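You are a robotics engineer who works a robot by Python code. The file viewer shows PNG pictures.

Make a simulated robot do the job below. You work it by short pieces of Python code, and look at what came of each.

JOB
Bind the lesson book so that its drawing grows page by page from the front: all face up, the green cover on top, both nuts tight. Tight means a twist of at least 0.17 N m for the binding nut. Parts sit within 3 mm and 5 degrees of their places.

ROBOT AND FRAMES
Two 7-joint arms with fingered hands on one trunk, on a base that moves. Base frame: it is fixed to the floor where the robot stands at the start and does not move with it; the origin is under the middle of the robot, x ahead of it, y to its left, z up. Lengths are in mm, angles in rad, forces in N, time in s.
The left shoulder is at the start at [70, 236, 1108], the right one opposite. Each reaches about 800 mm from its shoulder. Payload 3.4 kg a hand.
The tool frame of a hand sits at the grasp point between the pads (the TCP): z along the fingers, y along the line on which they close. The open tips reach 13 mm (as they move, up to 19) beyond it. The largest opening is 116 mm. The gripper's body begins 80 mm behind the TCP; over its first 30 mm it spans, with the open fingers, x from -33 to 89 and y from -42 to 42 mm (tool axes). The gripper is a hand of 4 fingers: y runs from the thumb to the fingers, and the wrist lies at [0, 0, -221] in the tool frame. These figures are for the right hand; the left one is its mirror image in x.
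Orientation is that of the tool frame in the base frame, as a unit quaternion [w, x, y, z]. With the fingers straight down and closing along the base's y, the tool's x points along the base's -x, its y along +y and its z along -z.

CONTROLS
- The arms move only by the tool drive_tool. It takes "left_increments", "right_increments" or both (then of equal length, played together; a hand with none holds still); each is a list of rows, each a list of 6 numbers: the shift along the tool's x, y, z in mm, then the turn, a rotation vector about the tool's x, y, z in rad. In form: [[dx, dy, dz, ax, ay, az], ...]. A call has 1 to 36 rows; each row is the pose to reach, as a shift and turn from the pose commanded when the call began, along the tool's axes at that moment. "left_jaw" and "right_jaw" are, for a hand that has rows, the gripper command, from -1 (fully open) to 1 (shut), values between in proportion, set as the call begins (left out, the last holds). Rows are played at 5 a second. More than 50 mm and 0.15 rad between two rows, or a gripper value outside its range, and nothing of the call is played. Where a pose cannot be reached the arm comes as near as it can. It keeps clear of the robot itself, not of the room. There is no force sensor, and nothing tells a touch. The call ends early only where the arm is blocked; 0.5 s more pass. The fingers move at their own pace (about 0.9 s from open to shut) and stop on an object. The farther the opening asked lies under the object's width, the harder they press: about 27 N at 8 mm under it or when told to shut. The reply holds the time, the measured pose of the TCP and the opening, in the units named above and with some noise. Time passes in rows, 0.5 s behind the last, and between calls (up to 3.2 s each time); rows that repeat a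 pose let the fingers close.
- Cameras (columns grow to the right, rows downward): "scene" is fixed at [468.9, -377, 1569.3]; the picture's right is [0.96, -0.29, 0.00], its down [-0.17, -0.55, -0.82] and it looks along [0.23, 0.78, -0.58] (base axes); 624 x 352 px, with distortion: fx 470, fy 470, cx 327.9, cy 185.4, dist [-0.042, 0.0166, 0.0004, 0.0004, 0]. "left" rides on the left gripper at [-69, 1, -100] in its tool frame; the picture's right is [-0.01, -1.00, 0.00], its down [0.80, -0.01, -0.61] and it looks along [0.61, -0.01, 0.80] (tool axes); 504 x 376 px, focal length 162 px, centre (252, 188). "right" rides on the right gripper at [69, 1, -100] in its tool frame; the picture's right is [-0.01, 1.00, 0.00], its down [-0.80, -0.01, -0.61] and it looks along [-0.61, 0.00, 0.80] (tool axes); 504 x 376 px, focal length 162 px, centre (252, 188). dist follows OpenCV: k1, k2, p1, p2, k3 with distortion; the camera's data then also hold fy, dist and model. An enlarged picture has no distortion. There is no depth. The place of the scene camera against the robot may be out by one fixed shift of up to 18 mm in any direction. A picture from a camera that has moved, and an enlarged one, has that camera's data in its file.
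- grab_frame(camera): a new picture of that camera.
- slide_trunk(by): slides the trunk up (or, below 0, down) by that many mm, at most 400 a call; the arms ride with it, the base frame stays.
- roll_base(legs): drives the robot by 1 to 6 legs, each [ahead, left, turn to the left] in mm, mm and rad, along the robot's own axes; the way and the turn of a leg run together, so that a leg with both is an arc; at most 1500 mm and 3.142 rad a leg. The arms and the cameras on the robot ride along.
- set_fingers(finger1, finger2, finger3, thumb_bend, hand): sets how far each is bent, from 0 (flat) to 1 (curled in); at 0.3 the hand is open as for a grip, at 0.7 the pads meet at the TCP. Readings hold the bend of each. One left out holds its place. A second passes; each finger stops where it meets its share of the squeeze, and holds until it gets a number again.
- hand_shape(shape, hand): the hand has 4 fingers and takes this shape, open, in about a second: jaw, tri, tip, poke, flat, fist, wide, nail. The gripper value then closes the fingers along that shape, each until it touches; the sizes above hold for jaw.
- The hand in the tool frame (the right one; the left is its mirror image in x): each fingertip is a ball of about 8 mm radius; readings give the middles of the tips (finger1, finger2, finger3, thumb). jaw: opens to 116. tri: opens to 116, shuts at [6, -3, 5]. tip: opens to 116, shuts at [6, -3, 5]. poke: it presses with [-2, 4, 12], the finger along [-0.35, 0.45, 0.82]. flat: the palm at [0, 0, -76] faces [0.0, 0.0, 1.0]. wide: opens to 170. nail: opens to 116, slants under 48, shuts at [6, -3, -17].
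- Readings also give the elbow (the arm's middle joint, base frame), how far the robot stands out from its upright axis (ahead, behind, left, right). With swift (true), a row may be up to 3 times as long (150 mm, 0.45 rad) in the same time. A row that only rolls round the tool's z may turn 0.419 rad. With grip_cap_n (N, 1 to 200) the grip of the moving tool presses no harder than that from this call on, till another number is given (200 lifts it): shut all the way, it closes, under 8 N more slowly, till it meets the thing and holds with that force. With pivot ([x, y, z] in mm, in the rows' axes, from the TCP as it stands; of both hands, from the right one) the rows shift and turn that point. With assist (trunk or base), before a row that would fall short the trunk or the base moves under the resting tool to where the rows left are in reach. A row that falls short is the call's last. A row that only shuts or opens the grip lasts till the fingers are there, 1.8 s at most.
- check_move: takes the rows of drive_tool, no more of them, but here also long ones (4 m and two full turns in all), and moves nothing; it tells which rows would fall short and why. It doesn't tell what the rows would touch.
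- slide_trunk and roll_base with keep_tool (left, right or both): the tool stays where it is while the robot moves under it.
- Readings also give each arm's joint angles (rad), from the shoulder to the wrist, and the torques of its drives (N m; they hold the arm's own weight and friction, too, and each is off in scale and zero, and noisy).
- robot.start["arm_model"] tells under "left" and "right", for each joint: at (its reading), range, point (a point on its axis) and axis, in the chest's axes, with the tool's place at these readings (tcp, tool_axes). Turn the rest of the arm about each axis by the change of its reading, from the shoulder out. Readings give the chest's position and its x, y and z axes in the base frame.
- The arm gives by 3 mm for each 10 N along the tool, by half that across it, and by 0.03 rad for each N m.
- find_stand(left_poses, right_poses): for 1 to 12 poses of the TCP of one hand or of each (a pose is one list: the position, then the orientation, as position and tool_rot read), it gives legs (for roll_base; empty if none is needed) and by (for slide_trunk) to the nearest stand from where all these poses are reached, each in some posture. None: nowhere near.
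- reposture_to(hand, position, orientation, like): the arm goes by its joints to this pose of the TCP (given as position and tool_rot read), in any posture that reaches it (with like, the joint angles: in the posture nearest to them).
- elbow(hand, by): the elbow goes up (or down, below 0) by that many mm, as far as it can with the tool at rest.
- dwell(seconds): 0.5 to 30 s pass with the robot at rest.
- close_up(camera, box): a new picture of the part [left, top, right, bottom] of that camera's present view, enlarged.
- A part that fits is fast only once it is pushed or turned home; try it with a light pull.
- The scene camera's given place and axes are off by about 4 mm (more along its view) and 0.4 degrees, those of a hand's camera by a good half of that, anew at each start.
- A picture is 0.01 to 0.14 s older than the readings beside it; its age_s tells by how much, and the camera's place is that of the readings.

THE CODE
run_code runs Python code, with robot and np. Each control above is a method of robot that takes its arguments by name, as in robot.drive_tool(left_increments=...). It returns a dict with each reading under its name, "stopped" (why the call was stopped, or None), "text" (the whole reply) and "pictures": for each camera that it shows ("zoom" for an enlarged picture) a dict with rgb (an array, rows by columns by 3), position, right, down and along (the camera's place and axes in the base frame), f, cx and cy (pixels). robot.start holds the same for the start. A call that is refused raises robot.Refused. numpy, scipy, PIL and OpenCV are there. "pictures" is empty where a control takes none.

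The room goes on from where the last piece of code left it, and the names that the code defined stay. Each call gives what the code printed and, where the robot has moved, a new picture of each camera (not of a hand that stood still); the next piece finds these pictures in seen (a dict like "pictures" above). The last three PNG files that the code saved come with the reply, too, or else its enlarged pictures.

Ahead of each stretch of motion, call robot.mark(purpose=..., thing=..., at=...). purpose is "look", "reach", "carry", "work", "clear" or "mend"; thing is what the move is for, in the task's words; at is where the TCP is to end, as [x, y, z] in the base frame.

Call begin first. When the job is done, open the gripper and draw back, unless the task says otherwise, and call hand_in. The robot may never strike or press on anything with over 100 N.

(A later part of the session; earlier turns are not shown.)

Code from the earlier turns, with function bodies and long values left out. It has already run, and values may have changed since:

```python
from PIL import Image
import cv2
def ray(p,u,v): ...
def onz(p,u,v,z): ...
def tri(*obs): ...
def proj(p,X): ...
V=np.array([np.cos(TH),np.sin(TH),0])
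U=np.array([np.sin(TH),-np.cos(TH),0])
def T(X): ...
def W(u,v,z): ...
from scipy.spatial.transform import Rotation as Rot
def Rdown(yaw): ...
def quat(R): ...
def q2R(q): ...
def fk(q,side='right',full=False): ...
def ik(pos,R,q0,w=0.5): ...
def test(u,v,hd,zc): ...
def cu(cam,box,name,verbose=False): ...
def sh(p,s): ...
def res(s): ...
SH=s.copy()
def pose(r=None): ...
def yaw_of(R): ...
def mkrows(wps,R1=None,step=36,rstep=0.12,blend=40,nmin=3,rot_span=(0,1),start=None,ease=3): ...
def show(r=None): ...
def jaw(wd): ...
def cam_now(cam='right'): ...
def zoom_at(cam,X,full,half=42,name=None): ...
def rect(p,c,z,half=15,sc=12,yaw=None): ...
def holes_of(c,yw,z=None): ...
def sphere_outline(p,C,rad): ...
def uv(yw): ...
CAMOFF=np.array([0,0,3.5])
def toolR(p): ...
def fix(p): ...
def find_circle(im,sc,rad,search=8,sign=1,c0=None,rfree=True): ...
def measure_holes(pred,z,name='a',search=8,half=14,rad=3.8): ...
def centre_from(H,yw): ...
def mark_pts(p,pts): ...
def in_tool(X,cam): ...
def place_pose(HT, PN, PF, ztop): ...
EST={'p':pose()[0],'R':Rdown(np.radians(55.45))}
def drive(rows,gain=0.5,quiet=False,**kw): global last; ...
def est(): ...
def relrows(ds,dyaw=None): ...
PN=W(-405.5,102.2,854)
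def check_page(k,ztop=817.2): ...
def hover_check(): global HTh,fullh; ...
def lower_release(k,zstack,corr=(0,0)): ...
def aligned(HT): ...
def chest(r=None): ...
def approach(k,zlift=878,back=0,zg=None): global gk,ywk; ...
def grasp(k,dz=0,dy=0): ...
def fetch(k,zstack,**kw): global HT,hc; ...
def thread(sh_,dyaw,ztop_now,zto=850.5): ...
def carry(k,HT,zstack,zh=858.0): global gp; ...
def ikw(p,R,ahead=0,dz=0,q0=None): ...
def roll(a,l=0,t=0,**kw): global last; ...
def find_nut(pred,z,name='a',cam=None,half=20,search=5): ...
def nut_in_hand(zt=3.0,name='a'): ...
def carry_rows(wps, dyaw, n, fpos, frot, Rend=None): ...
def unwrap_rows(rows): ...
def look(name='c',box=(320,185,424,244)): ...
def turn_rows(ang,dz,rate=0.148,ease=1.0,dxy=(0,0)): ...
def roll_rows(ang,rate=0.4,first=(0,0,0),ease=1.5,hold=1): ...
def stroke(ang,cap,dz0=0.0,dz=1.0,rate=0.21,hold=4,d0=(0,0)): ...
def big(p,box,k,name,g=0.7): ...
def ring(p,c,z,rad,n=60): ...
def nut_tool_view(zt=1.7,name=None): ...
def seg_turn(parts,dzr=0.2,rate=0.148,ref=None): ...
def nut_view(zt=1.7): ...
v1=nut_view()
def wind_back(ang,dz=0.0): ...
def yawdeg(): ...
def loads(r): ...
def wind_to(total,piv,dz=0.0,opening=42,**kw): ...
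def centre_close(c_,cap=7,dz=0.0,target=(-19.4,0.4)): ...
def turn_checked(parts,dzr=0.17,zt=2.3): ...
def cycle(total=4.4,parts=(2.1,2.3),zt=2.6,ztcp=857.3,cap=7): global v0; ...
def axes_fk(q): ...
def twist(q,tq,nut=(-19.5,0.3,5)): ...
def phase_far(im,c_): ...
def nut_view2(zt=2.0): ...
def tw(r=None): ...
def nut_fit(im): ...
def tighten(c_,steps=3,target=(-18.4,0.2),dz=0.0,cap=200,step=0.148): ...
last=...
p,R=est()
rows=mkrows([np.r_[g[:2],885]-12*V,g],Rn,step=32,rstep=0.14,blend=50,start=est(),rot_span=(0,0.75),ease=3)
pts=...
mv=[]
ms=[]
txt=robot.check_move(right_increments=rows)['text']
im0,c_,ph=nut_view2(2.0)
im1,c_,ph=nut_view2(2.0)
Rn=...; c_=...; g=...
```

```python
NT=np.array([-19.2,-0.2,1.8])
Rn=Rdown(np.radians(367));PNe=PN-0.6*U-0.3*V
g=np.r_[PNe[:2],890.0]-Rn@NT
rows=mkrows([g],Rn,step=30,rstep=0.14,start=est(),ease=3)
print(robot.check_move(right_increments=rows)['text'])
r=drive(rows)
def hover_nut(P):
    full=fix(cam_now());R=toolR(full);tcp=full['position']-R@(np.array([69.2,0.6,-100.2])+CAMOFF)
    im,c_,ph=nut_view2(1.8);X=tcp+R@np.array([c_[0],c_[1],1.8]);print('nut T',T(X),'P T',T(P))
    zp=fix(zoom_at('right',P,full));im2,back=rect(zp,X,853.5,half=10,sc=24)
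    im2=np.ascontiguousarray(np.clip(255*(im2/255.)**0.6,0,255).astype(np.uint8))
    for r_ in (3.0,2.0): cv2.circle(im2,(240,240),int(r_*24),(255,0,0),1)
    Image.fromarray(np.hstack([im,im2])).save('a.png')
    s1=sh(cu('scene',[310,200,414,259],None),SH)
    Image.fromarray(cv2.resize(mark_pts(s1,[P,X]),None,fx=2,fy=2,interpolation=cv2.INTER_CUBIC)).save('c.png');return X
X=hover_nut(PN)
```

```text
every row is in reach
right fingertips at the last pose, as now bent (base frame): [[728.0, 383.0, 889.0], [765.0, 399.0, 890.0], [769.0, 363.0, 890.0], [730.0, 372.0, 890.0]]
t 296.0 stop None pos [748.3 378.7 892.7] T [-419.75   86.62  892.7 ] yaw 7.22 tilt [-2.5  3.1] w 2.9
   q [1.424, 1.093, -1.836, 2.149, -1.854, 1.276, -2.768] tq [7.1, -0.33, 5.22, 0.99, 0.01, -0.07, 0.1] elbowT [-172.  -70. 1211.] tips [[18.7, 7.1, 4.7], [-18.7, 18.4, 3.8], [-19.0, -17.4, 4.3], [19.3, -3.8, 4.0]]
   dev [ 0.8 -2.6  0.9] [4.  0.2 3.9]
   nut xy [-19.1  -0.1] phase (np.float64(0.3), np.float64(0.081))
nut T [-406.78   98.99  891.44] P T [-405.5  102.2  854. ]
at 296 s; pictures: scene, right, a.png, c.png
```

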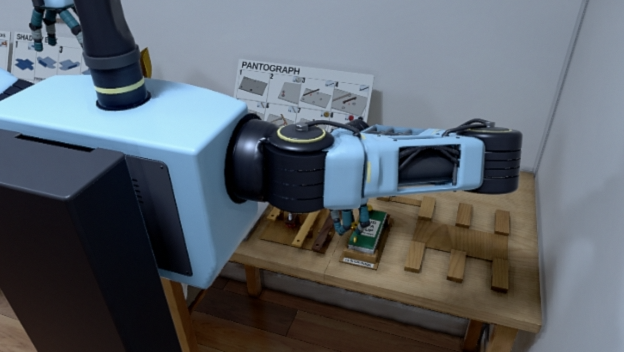

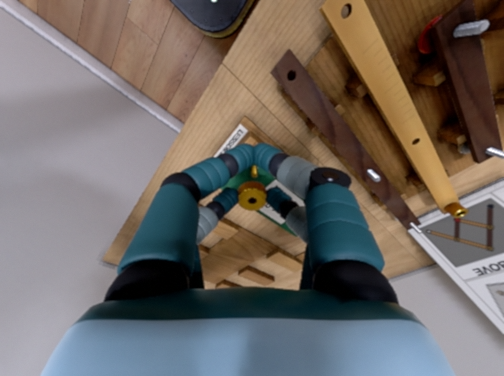

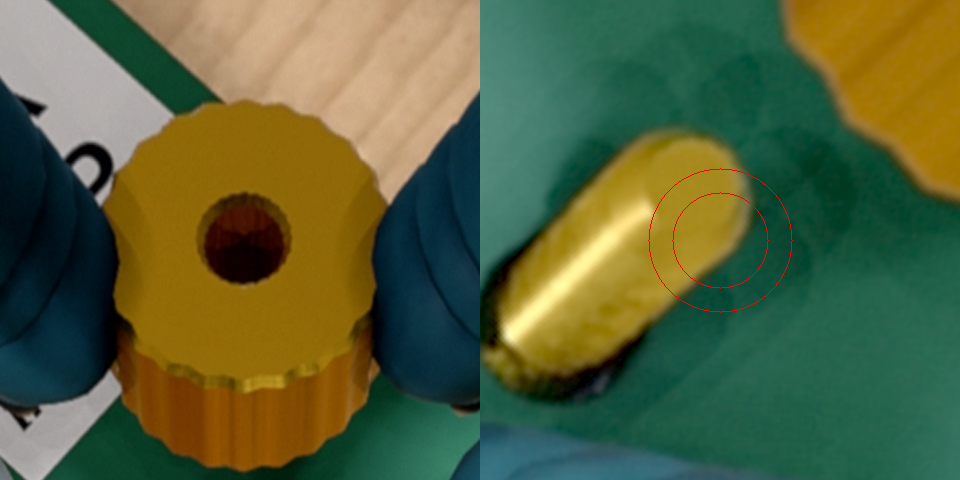

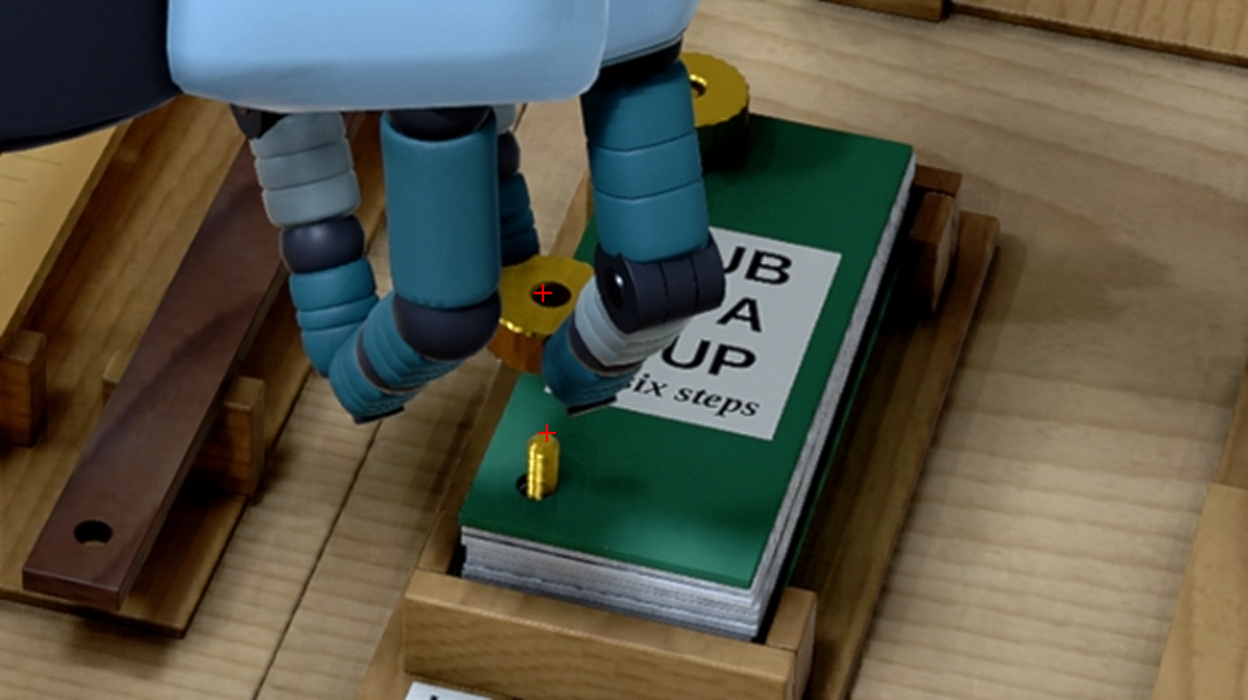

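```python
a,b=-0.8,2.2
r=drive(relrows([(0.5*a,0.5*b,-4),(a,b,-11),(a,b,-18),(a,b,-24),(a,b,-27.5),(a,b,-29.5)]),gain=0.3);tw()
im,c_,ph=nut_view2(1.8);Image.fromarray(im).save('a.png');look(box=(310,200,414,259));
```

```text
t 297.6 stop None pos [748.7 381.5 862.4] T [-421.02   89.15  862.4 ] yaw 7.11 tilt [-4.1  1.9] w 2.9
   q [1.365, 1.051, -1.861, 2.082, -1.906, 1.215, -2.765] tq [7.93, 0.26, 4.8, 1.37, -0.03, -0.09, 0.05] elbowT [-177.  -62. 1199.] tips [[18.7, 7.1, 4.7], [-18.7, 18.4, 3.8], [-19.0, -17.4, 4.3], [19.3, -3.8, 4.0]]
   dev [-0.1 -1.  -0.4] [2.9 2.2 0.9]
   Fx -0.2 Fy 0.4 twist 0.013 z 862.4 q7 -2.765 tips [[-18.7, 18.4, 3.8], [-19.0, -17.4, 4.3]]
   nut xy [-19.2  -0. ] phase (np.float64(0.5), np.float64(0.076))
at 298 s; pictures: scene, right, a.png, c.png
```

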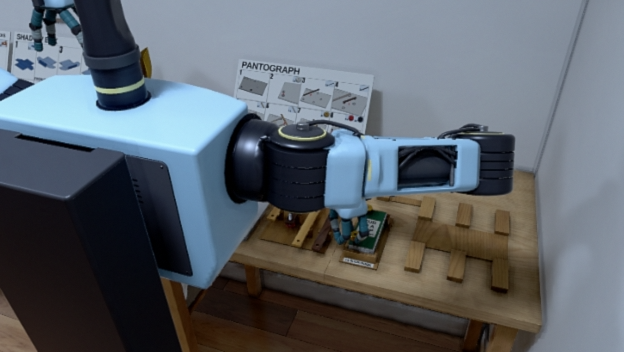

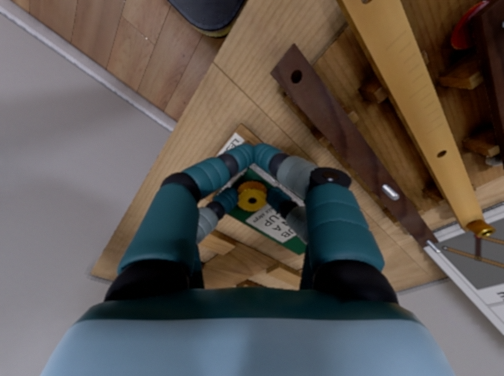

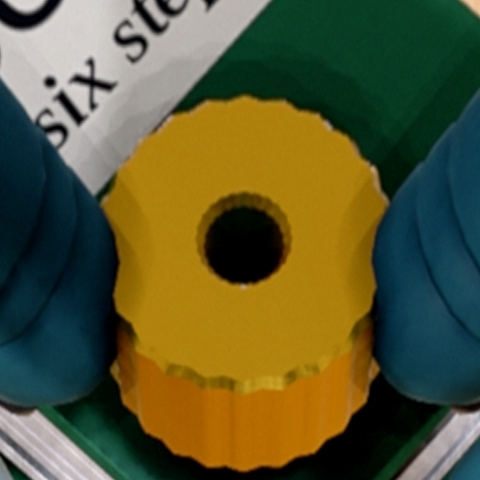

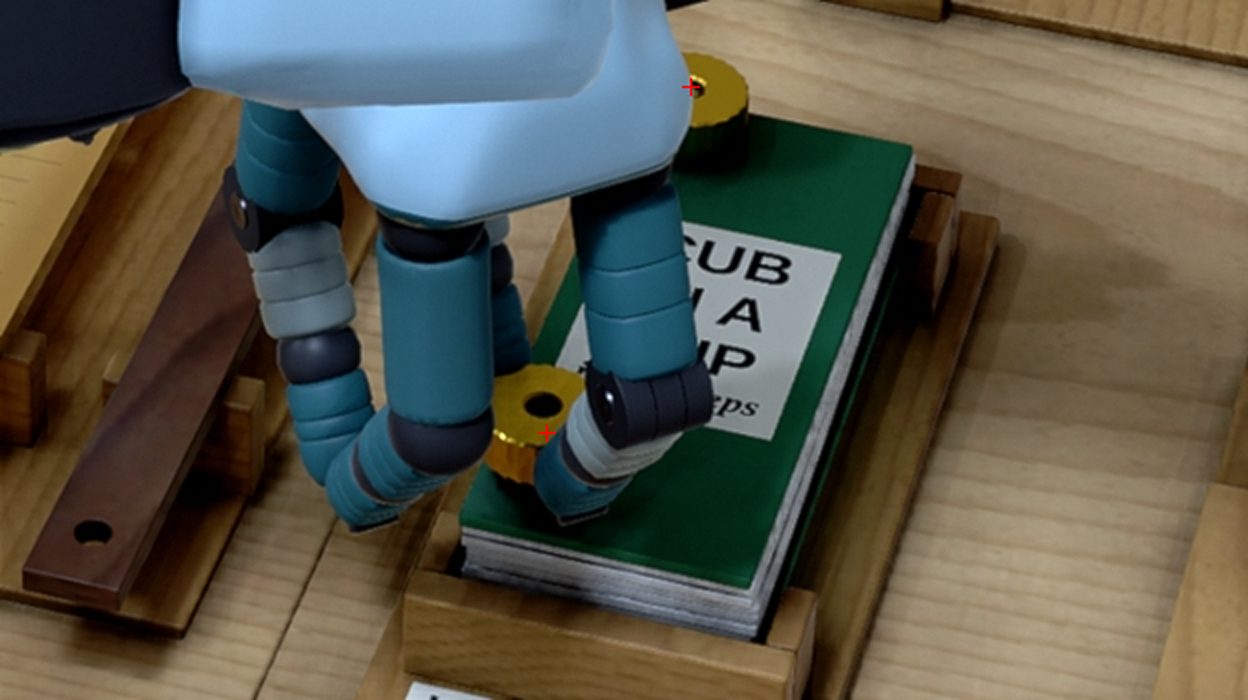

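```python
r=drive(relrows([(0,0,-1.5),(0,0,-3.2),(0,0,-4.3)]),gain=0.0);tw()
v0=nut_view(1.8);Image.fromarray(v0[0]).resize((480,960)).save('a.png');look(box=(310,200,414,259));
```

```text
t 298.6 stop None pos [749.  381.3 859.1] T [-420.66   89.15  859.1 ] yaw 7.11 tilt [-4.1  1.9] w 2.9
   q [1.358, 1.045, -1.864, 2.077, -1.913, 1.21, -2.761] tq [7.15, -0.25, 5.08, 1.46, 0.22, -0.21, 0.04] elbowT [-180.  -63. 1196.] tips [[18.7, 7.1, 4.7], [-18.7, 18.4, 3.8], [-18.6, -17.8, 4.0], [19.3, -3.8, 4.0]]
   dev [ 0.3 -0.7  0.8] [2.4 1.9 0.8]
   Fx 1.2 Fy 0.4 twist 0.004 z 859.1 q7 -2.761 tips [[-18.7, 18.4, 3.8], [-18.6, -17.8, 4.0]]
   nut xy [-19.6  -0.2] n 0 phase 0.0 tip edge 0.28 depth 2.72
at 299 s; pictures: scene, right, a.png, c.png
```

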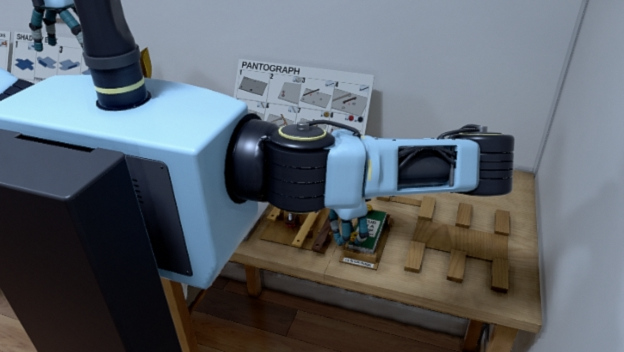

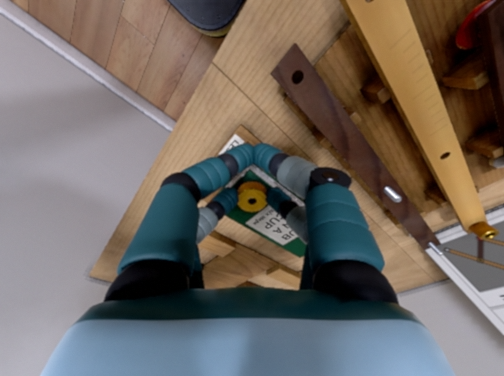

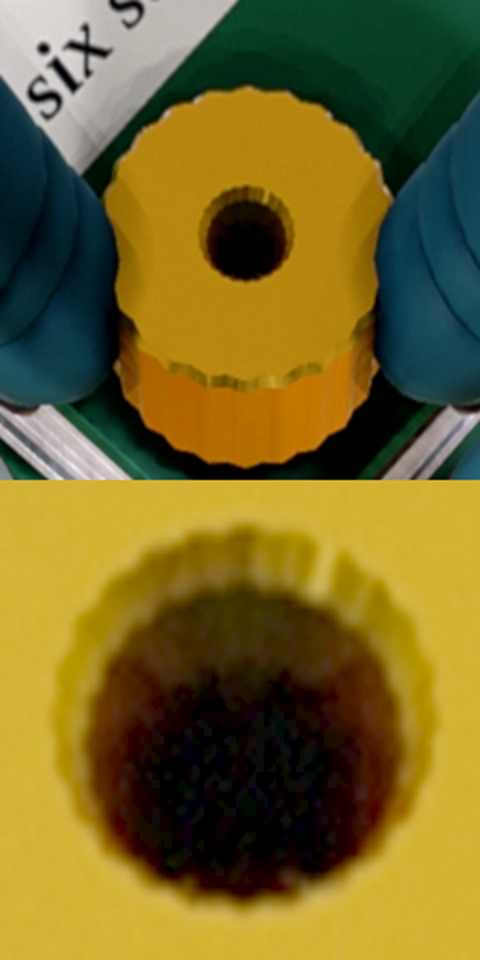

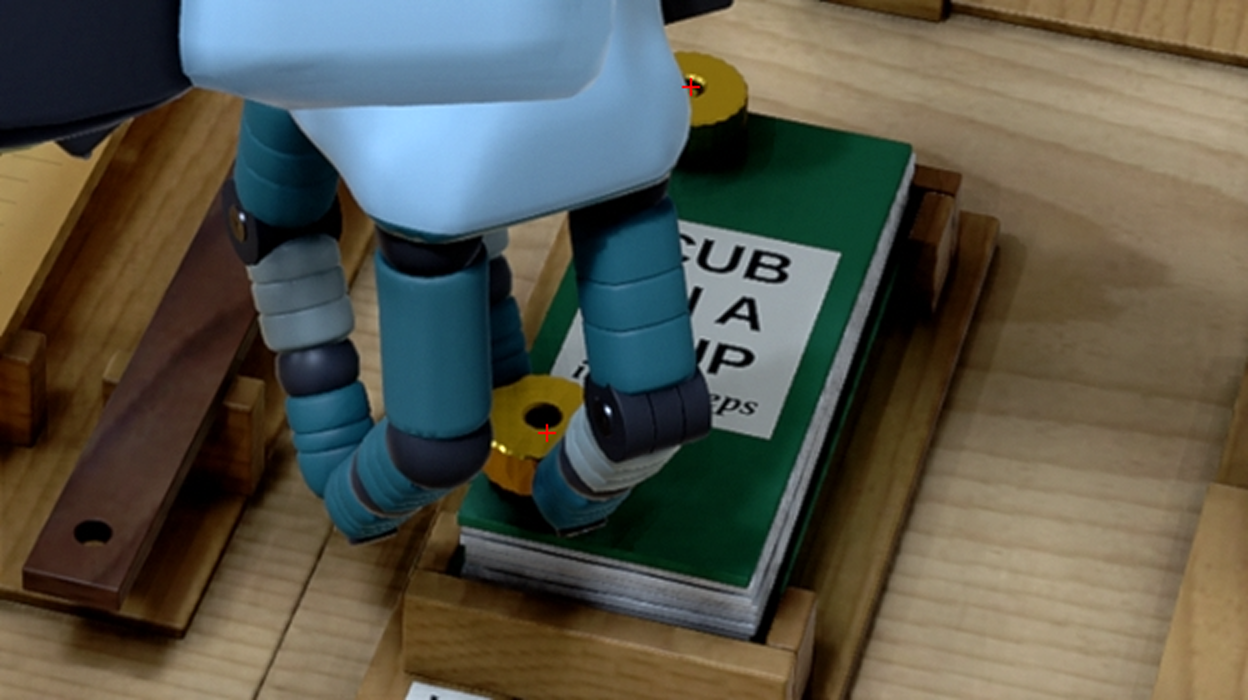

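```python
robot.mark(purpose='work',thing='right binding nut on the near post',at=[float(x) for x in EST['p']])
PIV=[-19.2,0.1,0.0]
rows=turn_rows(5.2,0.8,rate=0.149,ease=0.9);print(len(rows),np.diff([0]+[r_[5] for r_ in rows]).max())
r=drive(rows,pivot=PIV,gain=0.0);tw()
v0=nut_view(1.8);Image.fromarray(v0[0]).resize((480,960)).save('a.png');look(box=(310,200,414,259));
```

```text
36 0.14834834834834876
t 306.3 stop None pos [760.2 365.6 859.1] T [-402.5    82.68  859.1 ] yaw 69.22 tilt [1.4 3.7] w 3.6
   q [1.016, 1.131, -1.491, 2.101, -2.0, 1.328, 2.342] tq [6.74, 2.27, 5.05, 1.9, 0.23, 0.12, 0.11] elbowT [-169.  -95. 1164.] tips [[18.7, 7.1, 4.7], [-19.5, 17.5, 4.8], [-19.6, -19.2, 3.3], [19.3, -3.8, 4.0]]
   dev [-0.5 -1.5  1.6] [ 0.8 -3.7  1.7]
   Fx 1.0 Fy 0.2 twist 0.069 z 859.1 q7 2.342 tips [[-19.5, 17.5, 4.8], [-19.6, -19.2, 3.3]]
   nut xy [-18.6  -1.1] n 0 phase 0.0 tip edge 2.24 depth 5.05
at 306 s; pictures: scene, right, a.png, c.png
```

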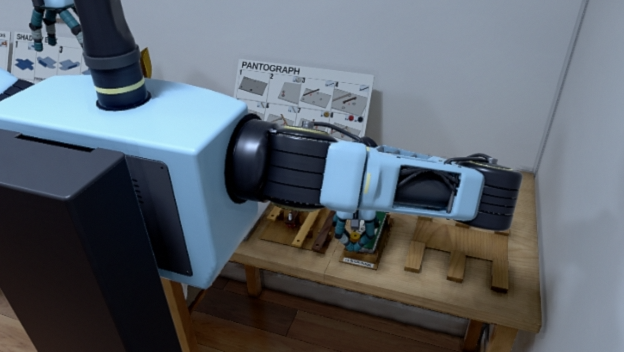

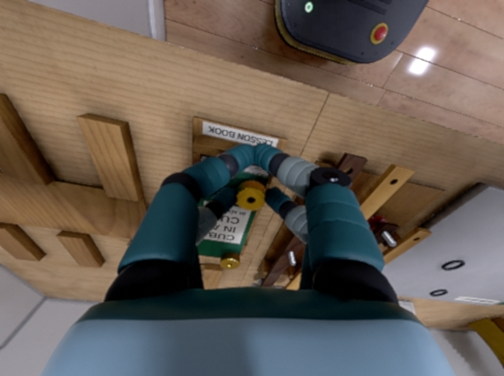

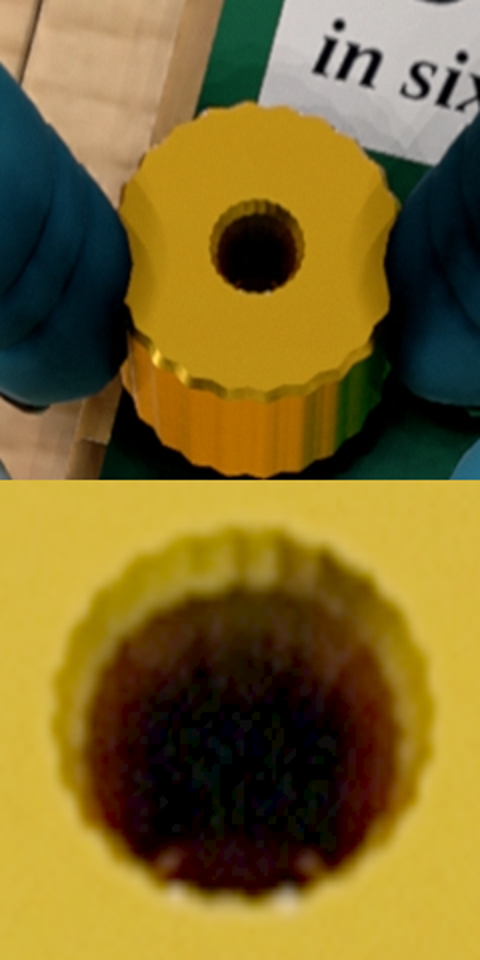

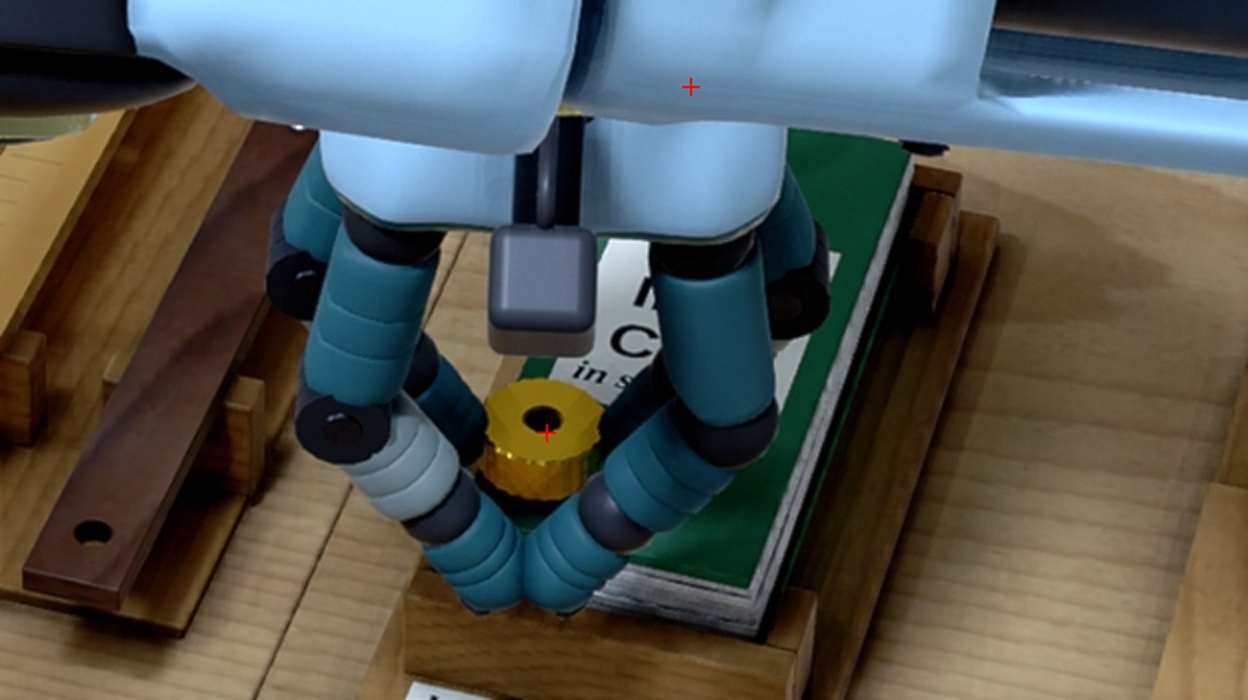

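```python
def cycle2(ztcp,zt,parts=(5.2,),total=5.2,dzr=0.14):
    global v0,v1
    r=wind_to(total,PIV,dz=float(np.clip(EST['p'][2]-ztcp,-1.5,1.5)))
    v0=nut_view(zt);dz=float(r['right_position'][2]-ztcp);dz=dz if abs(dz)>0.9 else 0.0
    centre_close(v0[1],cap=7,dz=0.7*dz,target=(-19.0,0.3))
    vs=[v0];ok=True
    for a in parts:
        r=drive(turn_rows(a,dzr*a,rate=0.149,ease=0.9 if a>4 else 0.5),pivot=PIV,gain=0.0);w=tw();vs.append(nut_view(zt))
        if np.hypot(w[0],w[1])>6 or abs(vs[-1][1][0]+19.2)>3: print('STOP');ok=False;break
    Image.fromarray(np.hstack([v[0] for v in vs])).save('a.png');look(box=(310,200,414,259));return ok,vs
ok,vs=cycle2(858.4,1.5)
```

```text
t 311.0 stop None pos [747.7 381.4 860.5] T [-421.79   88.49  860.5 ] yaw 7.45 tilt [-0.3 -2.8] w 42.6
   q [1.372, 1.04, -1.876, 2.08, -1.906, 1.213, -2.761] tq [8.63, 0.26, 5.0, 0.84, 0.11, 0.03, 0.0] elbowT [-179.  -62. 1199.] tips [[18.5, 28.9, 4.0], [-19.3, 28.4, 4.4], [-18.7, -29.0, 5.2], [18.5, -29.0, 4.7]]
   dev [-0.8 -1.3  2.1] [-3.5  1.5  6.8]
   nut xy [-19.5  -0.4] n 0 phase 0.0 tip edge 2.24 depth 5.05
t 316.9 stop None pos [748.4 380.2 857.3] T [-420.53   87.91  857.3 ] yaw 7.34 tilt [-0.3 -2.8] w 8.2
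   q [1.368, 1.045, -1.878, 2.079, -1.909, 1.208, -2.763] tq [8.36, 1.06, 5.15, 1.13, -0.08, -0.02, 0.06] elbowT [-179.  -62. 1195.] tips [[19.4, 9.4, 2.2], [-18.9, 19.5, 4.3], [-18.4, -16.0, 5.1], [18.4, -3.7, 2.6]]
   dev [-0.1 -0.9 -0.2] [-2.6  1.1  3.2]
t 324.9 stop None pos [761.2 364.8 857.5] T [-401.22   82.6   857.5 ] yaw 69.22 tilt [3.3 3. ] w 7.5
   q [1.014, 1.129, -1.501, 2.098, -2.009, 1.319, 2.344] tq [7.46, 1.45, 5.63, 2.25, -0.12, -0.39, 0.05] elbowT [-165.  -97. 1168.] tips [[19.4, 9.4, 2.2], [-19.0, 18.0, 5.1], [-19.0, -17.2, 4.6], [18.4, -3.7, 2.6]]
   dev [ 0.3 -0.6  0.7] [ 0.2 -5.2  0.1]
   Fx -1.7 Fy 0.6 twist 0.017 z 857.5 q7 2.344 tips [[-19.0, 18.0, 5.1], [-19.0, -17.2, 4.6]]
   nut xy [-20.9  -0.1] n 0 phase 0.0 tip edge 1.78 depth 4.50
at 327 s; pictures: scene, right, a.png, c.png
```

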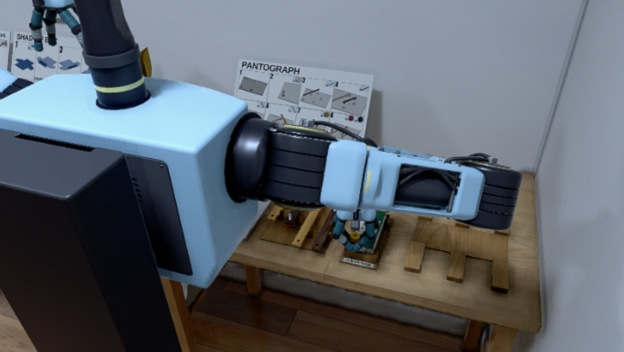

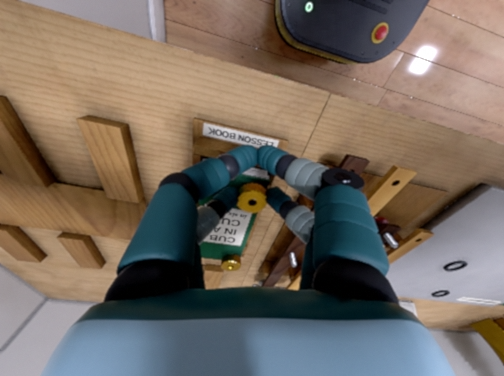

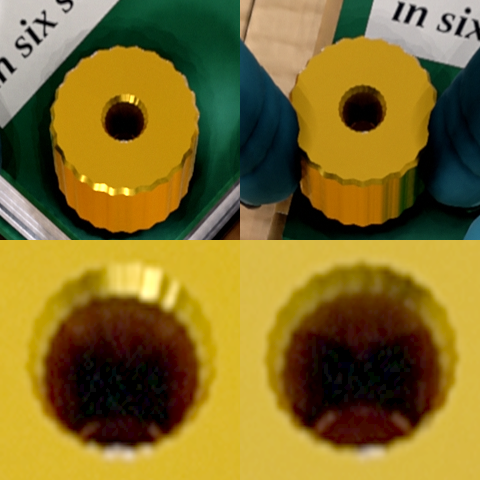

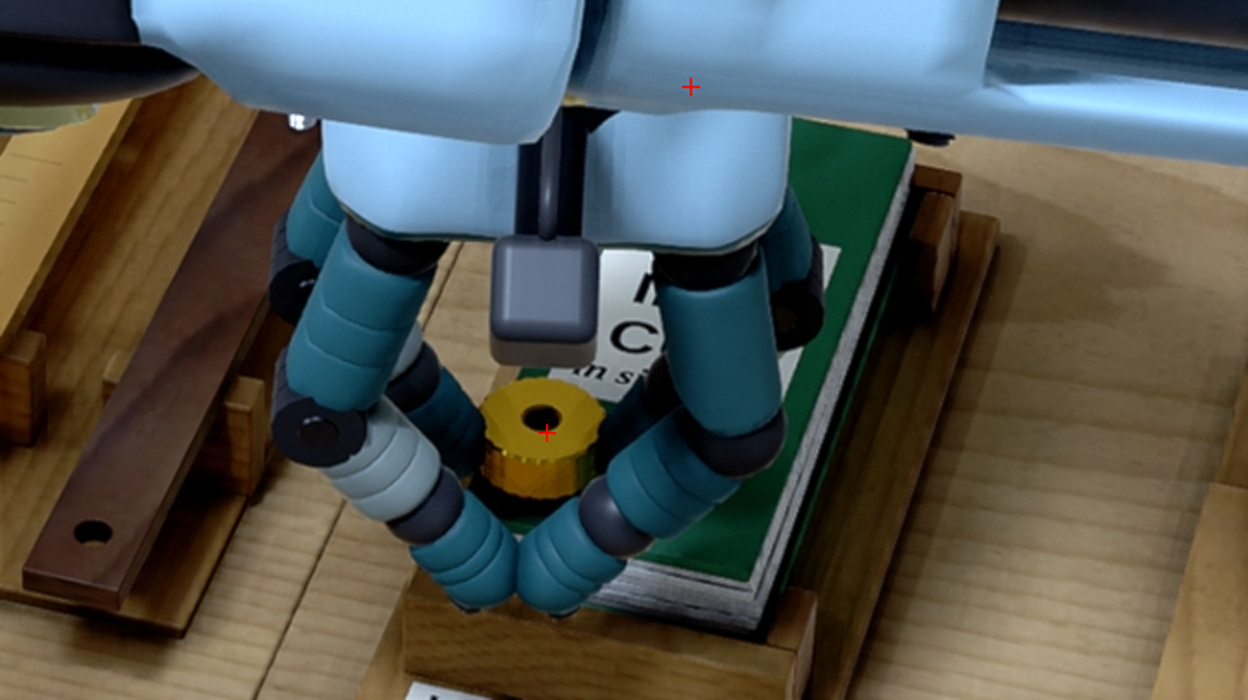

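```python
def cycle3(ztcp,zt,start=345,end=53,dzr=0.13):
    global v0
    y=yawdeg()%360
    r=wind_to(np.radians(start-y),PIV,dz=float(np.clip(EST['p'][2]-ztcp,-1.5,1.5)))
    v0=nut_view(zt);dz=float(r['right_position'][2]-ztcp);dz=0.5*dz if dz>1.3 else (dz if dz<-0.6 else 0.0)
    r=centre_close(v0[1],cap=7,dz=dz,target=(-19.0,0.3))
    tot=np.radians(start-end);parts=[tot] if r['right_position'][2]>=857.8 and v0[3]>0.6 else [1.9,1.2,tot-3.1]
    vs=[v0];ok=True
    for a in parts:
        r=drive(turn_rows(a,dzr*a,rate=0.149,ease=0.9 if a>4 else 0.5),pivot=PIV,gain=0.0,quiet=True);w=tw();vs.append(nut_view(zt))
        if np.hypot(w[0],w[1])>6 or abs(vs[-1][1][0]+19.2)>3: print('STOP');ok=False;break
    return ok,vs
ok,vs=cycle3(858.0,1.5);allv=vs
if ok:
    ok,vs=cycle3(857.7,2.0);allv=allv+vs
Image.fromarray(np.hstack([v[0] for v in allv[-6:]])).save('a.png');look(box=(310,200,414,259));
```

```text
t 333.0 stop None pos [747.8 388.1 857.1] T [-425.54   94.04  857.1 ] yaw -14.7 tilt [0.8 2.7] w 41.6
   q [1.307, 1.026, -1.813, 2.051, -1.929, 1.225, -2.384] tq [8.6, 1.44, 5.42, 1.53, 0.12, 0.03, 0.09] elbowT [-184.  -59. 1191.] tips [[19.4, 28.8, 5.0], [-18.9, 28.9, 4.3], [-19.7, -29.2, 5.7], [19.3, -29.0, 5.0]]
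   dev [-1.3 -1.1 -0.9] [ 1.3 -3.   5.2]
   nut xy [-19.2   2.2] n 0 phase 0.0 tip edge 1.66 depth 4.36
t 336.3 stop None pos [750.8 389.1 859.9] T [-423.65   96.58  859.9 ] yaw -14.82 tilt [0.9 2.7] w 3.6
   q [1.309, 1.025, -1.808, 2.046, -1.923, 1.229, -2.386] tq [8.31, 1.19, 5.17, 1.23, -0.13, 0.0, 0.06] elbowT [-179.  -61. 1194.] tips [[19.6, 7.0, 5.5], [-19.0, 19.7, 4.1], [-19.8, -16.8, 4.3], [18.8, -4.7, 4.5]]
   dev [ 1.  -0.1  0.8] [ 0.9 -2.2  2. ]
   Fx -2.5 Fy 2.5 twist 0.073 z 859.0 q7 2.642 tips [[-19.2, 17.8, 4.2], [-19.8, -16.8, 4.3]]
   nut xy [-18.2   0. ] n 0 phase 0.0 tip edge 0.95 depth 3.51
t 348.7 stop None pos [750.7 390.3 859.3] T [-424.42   97.51  859.3 ] yaw -14.82 tilt [-1.8  3.5] w 41.8
   q [1.34, 1.016, -1.841, 2.04, -1.913, 1.215, -2.384] tq [8.5, 0.52, 4.79, 1.11, 0.1, 0.03, 0.06] elbowT [-185.  -55. 1196.] tips [[18.1, 28.9, 5.0], [-19.1, 28.2, 5.3], [-18.7, -29.5, 4.0], [18.9, -28.9, 4.8]]
   dev [0.3 0.8 1.6] [ 3.2 -0.5  3.2]
   nut xy [-18.6  -0.7] n 0 phase 0.0 tip edge 0.87 depth 3.41
t 354.5 stop None pos [749.7 389.3 856.2] T [-424.67   96.11  856.2 ] yaw -15.06 tilt [0.9 2.7] w 4.8
   q [1.337, 1.019, -1.843, 2.044, -1.916, 1.215, -2.379] tq [8.73, 1.09, 5.25, 1.55, 0.02, -0.04, 0.03] elbowT [-184.  -55. 1192.] tips [[18.9, 6.2, 5.0], [-19.0, 18.3, 3.6], [-19.0, -16.7, 4.0], [18.9, -5.4, 3.6]]
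   dev [ 0.  -0.  -0.9] [ 0.  -2.1 -1.6]
   Fx -3.2 Fy 1.1 twist 0.015 z 856.5 q7 -0.606 tips [[-19.0, 18.3, 3.6], [-19.0, -16.7, 4.0]]
   nut xy [-17.6   0.8] n 0 phase 0.0 tip edge 0.07 depth 2.47
   Fx -1.4 Fy 1.6 twist 0.036 z 856.7 q7 0.555 tips [[-18.5, 18.0, 3.7], [-19.2, -17.7, 3.7]]
   nut xy [-17.9  -0.1] n 0 phase 0.0 tip edge 0.20 depth 2.62
   Fx 0.8 Fy 0.9 twist 0.052 z 856.6 q7 2.635 tips [[-18.5, 18.0, 3.7], [-19.2, -17.7, 3.7]]
   nut xy [-18.7  -0.4] n 0 phase 0.0 tip edge 0.16 depth 2.57
at 363 s; pictures: scene, right, a.png, c.png
```

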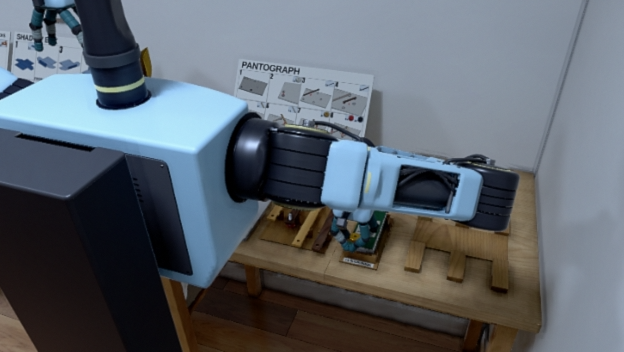

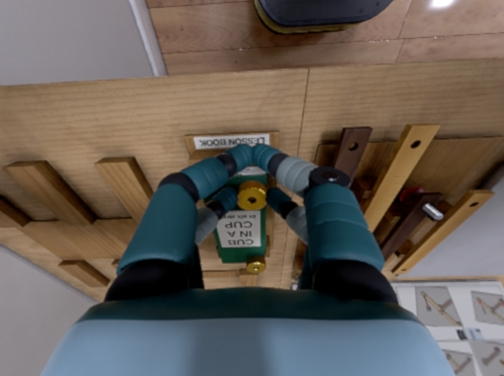

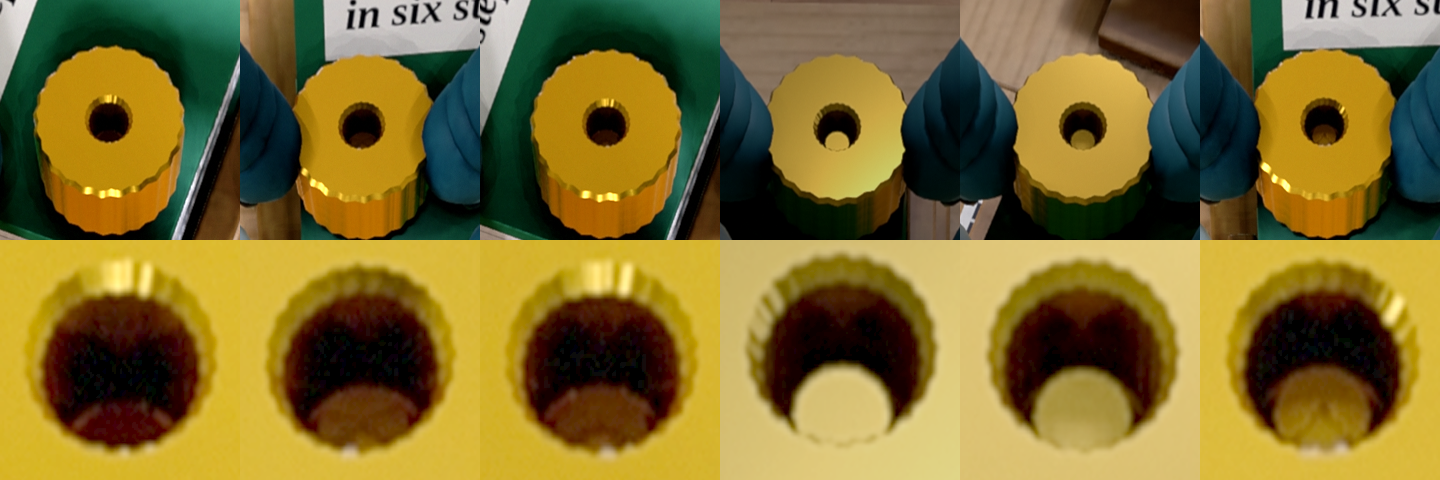

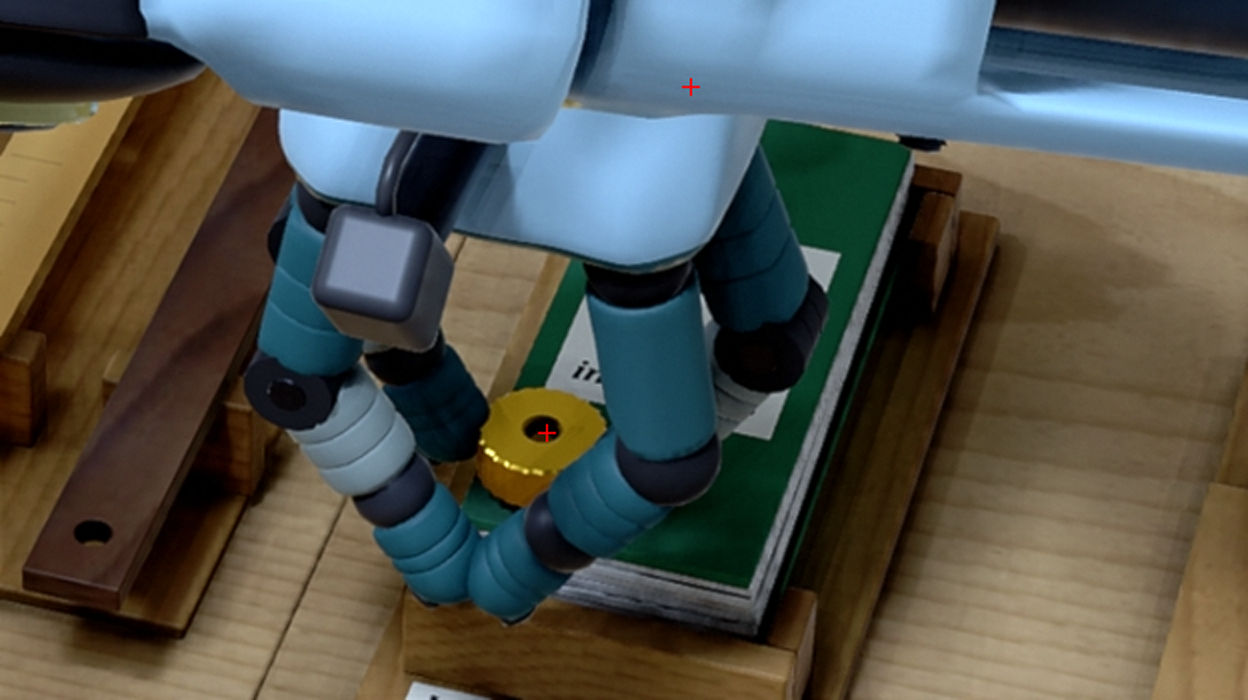

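```python
def cycle4(zt,parts,start=345,up=0.7,dzr=0.13):
    global v0
    y=yawdeg()%360
    r=wind_to(np.radians(start-y),PIV,dz=-up)
    v0=nut_view(zt)
    r=centre_close(v0[1],cap=7,target=(-18.8,0.3))
    vs=[v0];ok=True
    for a in parts:
        r=drive(turn_rows(a,dzr*a,rate=0.149,ease=0.5),pivot=PIV,gain=0.0,quiet=True);w=tw();vs.append(nut_view(zt))
        if np.hypot(w[0],w[1])>6 or abs(vs[-1][1][0]+19.0)>3: print('STOP');ok=False;break
    Image.fromarray(np.hstack([v[0] for v in vs])).save('a.png');look(box=(310,200,414,259));return ok,vs
print(EST['p'][2])
ok,vs=cycle4(2.3,[1.9,1.2,2.0],up=0.6)
```

```text
856.3977425962233
t 368.0 stop None pos [750.3 388.8 857.5] T [-423.89   96.05  857.5 ] yaw -15.17 tilt [-0.9  1.8] w 42.1
   q [1.318, 1.021, -1.826, 2.046, -1.925, 1.22, -2.375] tq [7.84, 0.44, 4.73, 1.14, 0.1, 0.02, 0.11] elbowT [-184.  -57. 1191.] tips [[18.7, 28.9, 5.7], [-19.5, 29.1, 5.2], [-19.0, -29.5, 5.4], [18.5, -28.9, 4.0]]
   dev [ 0.8 -0.1  0.5] [ 0.3 -0.1 -3. ]
   nut xy [-19.4   0.1] n 0 phase 0.0 tip edge 0.20 depth 2.62
t 370.3 stop None pos [750.1 389.  858. ] T [-424.17   96.1   858.  ] yaw -15.06 tilt [-0.9  1.8] w 6.2
   q [1.319, 1.019, -1.824, 2.047, -1.923, 1.222, -2.375] tq [8.17, 1.09, 5.04, 1.3, 0.03, 0.08, 0.03] elbowT [-184.  -57. 1191.] tips [[19.8, 3.9, 4.3], [-19.0, 18.8, 5.5], [-18.2, -18.4, 3.7], [19.0, -7.6, 3.0]]
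   dev [ 0.3 -0.   0.8] [ 0.3 -0.1 -0.6]
   Fx -5.5 Fy -0.4 twist 0.046 z 857.6 q7 -0.602 tips [[-18.9, 19.0, 5.2], [-18.3, -16.3, 4.1]]
   nut xy [-18.7   0.7] n 0 phase 0.0 tip edge -0.51 depth 1.78
   Fx -2.4 Fy 1.1 twist 0.025 z 858.5 q7 0.565 tips [[-19.3, 16.6, 3.7], [-19.3, -15.0, 4.5]]
   nut xy [-18.2  -1. ] n 0 phase 0.0 tip edge -0.05 depth 2.32
   Fx -1.8 Fy 0.6 twist 0.076 z 856.8 q7 2.644 tips [[-19.3, 16.6, 3.7], [-18.7, -15.3, 4.0]]
   nut xy [-20.1  -0.8] n 0 phase 0.0 tip edge -0.55 depth 1.73
at 384 s; pictures: scene, a.png, c.png
```

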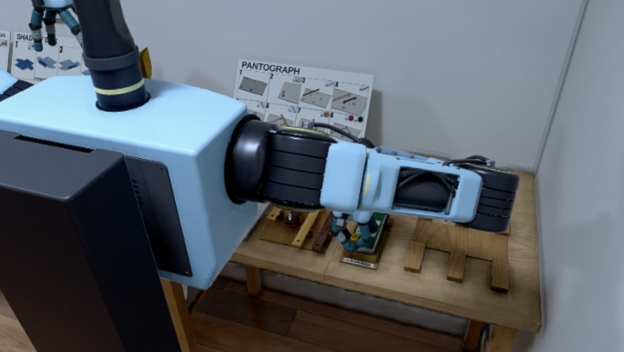

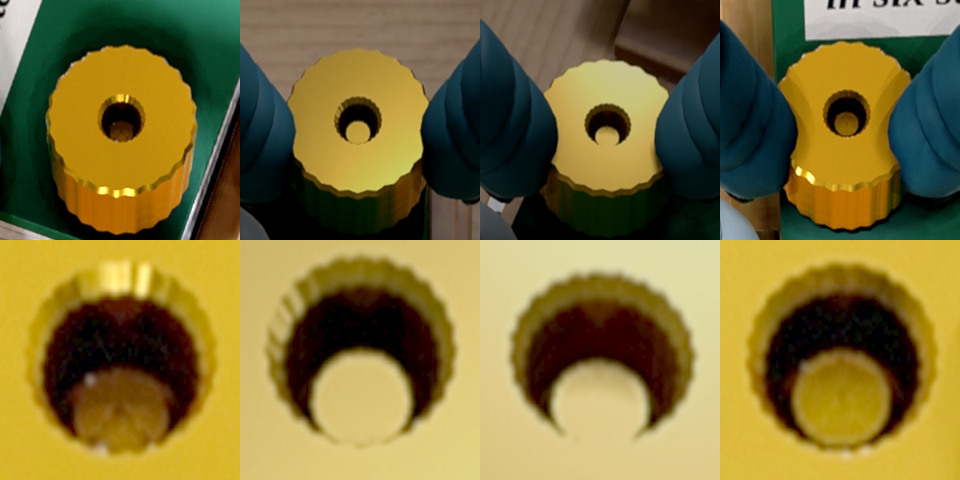

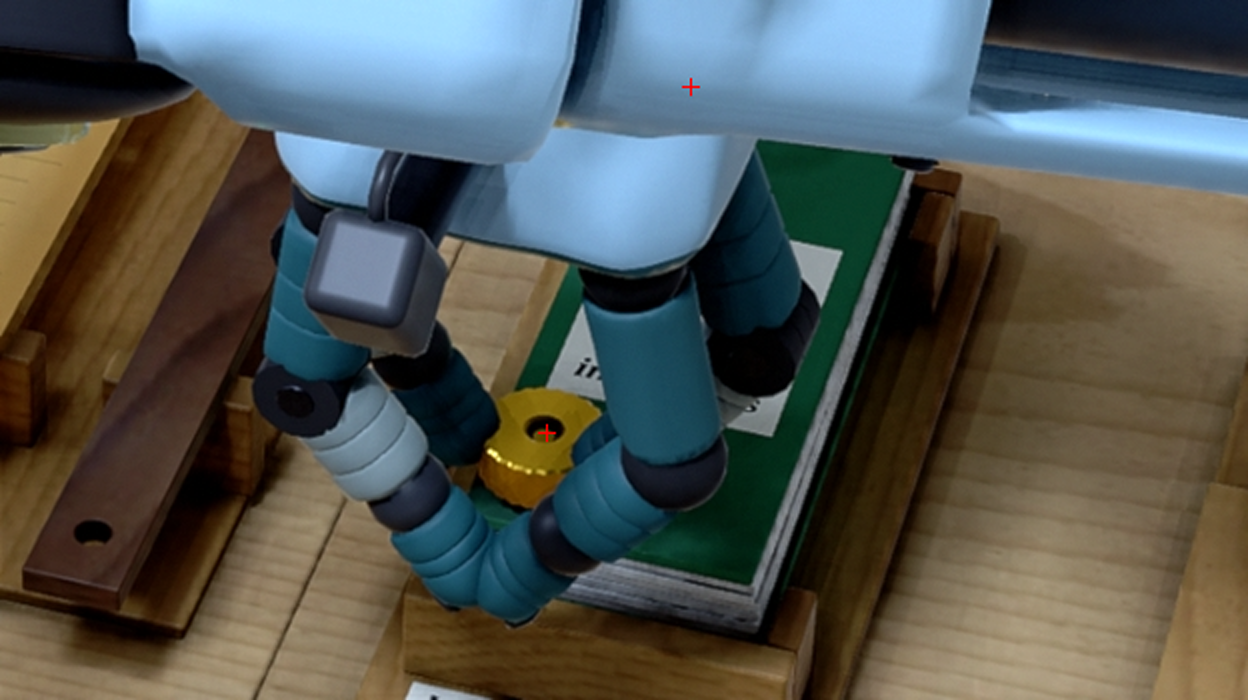

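```python
print(EST['p'][2],yawdeg())
a=np.radians(86-yawdeg()%360);f=np.cumsum([.12,.22,.24,.24,.18]);dz=float(EST['p'][2]-854.9)
rows=[[0,0,0,0,0,0]]+[[0,0,dz*x,0,0,float(-a*x)] for x in f]
r=drive(rows,pivot=PIV,right_jaw=jaw(40),gain=0.3);tw()
im,c_,ph=nut_view2(1.0)
x=239.5-(c_[1]-0.3)*12;y=239.5+(c_[0]+19.2)*12
im2=im.copy();cv2.circle(im2,(int(x*16),int(y*16)),int(12.5*12*16),(255,0,0),1,cv2.LINE_AA,4);Image.fromarray(im2).save('a.png');look(box=(310,200,414,259));
```

```text
856.4748229095165 52.76539634423729
t 388.4 stop None pos [767.3 363.8 855.7] T [-395.64   85.27  855.7 ] yaw 85.79 tilt [-0.4 -2. ] w 38.3
   q [1.037, 1.134, -1.527, 2.079, -1.993, 1.302, 2.037] tq [7.28, 2.6, 4.7, 1.55, -0.07, 0.0, 0.04] elbowT [-164.  -95. 1170.] tips [[19.6, 26.8, 4.7], [-19.0, 28.2, 4.7], [-19.7, -27.8, 5.6], [19.2, -28.3, 4.8]]
   dev [ 0.8 -1.1  0.8] [-3.1  1.7 -3.7]
   Fx -0.1 Fy -0.4 twist -0.014 z 855.7 q7 2.037 tips [[-19.0, 28.2, 4.7], [-19.7, -27.8, 5.6]]
   nut xy [-19.5  -2.4] phase (np.float64(-1.5), np.float64(0.063))
at 388 s; pictures: scene, right, a.png, c.png
```

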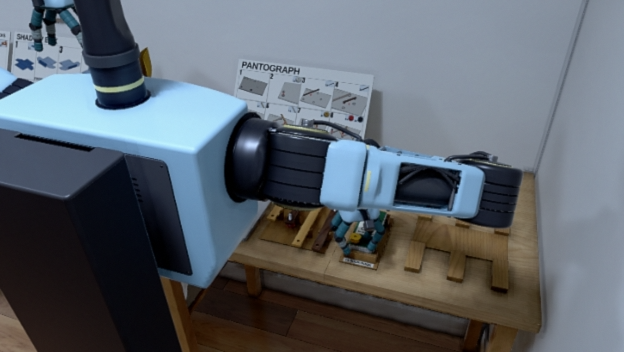

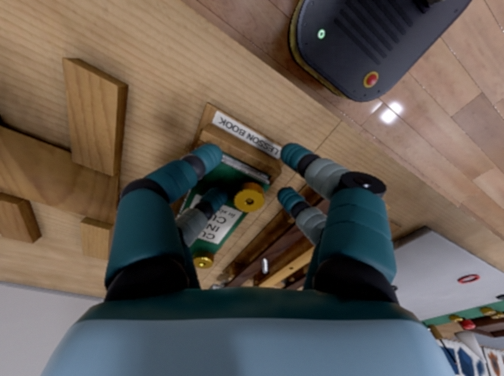

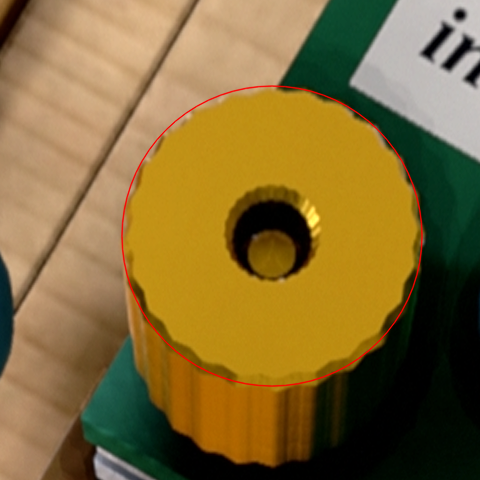

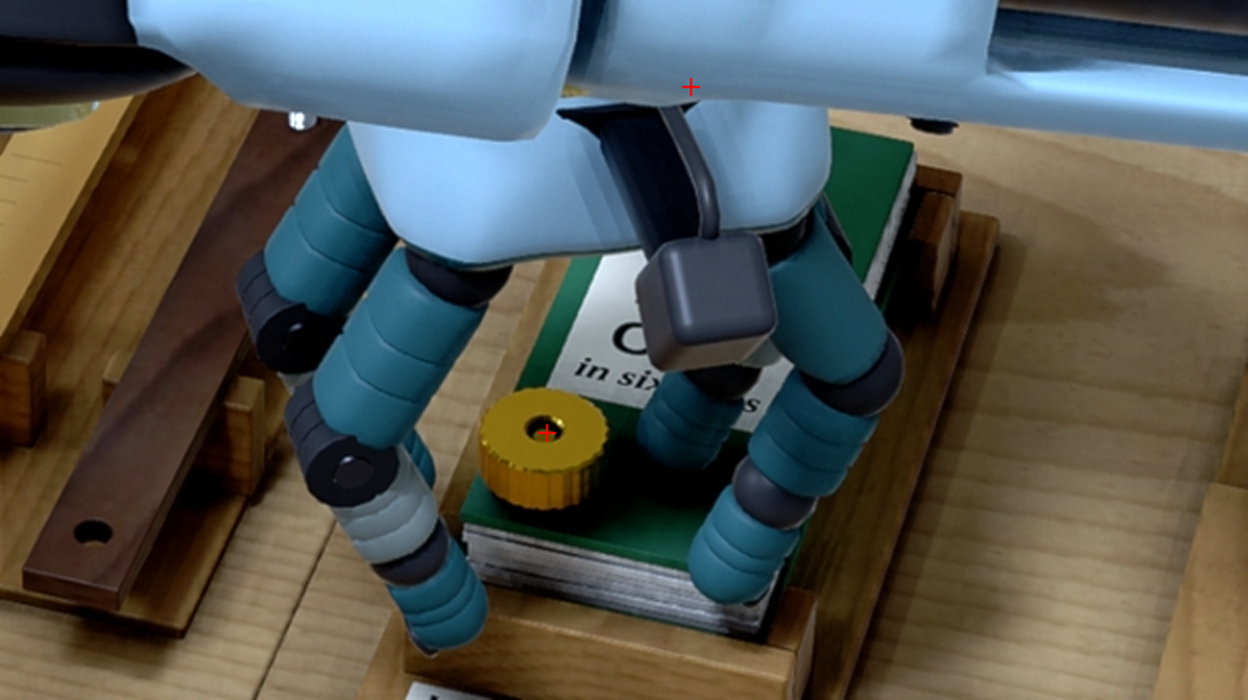

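```python
im,c_,ph=nut_view2(1.0)
print(c_,ph,yawdeg())
look()
```

```text
   nut xy [-19.5  -2.4] phase (np.float64(-1.5), np.float64(0.062))
[-19.52  -2.37] -1.5 85.9681942177215
at 388 s; pictures: c.png
```

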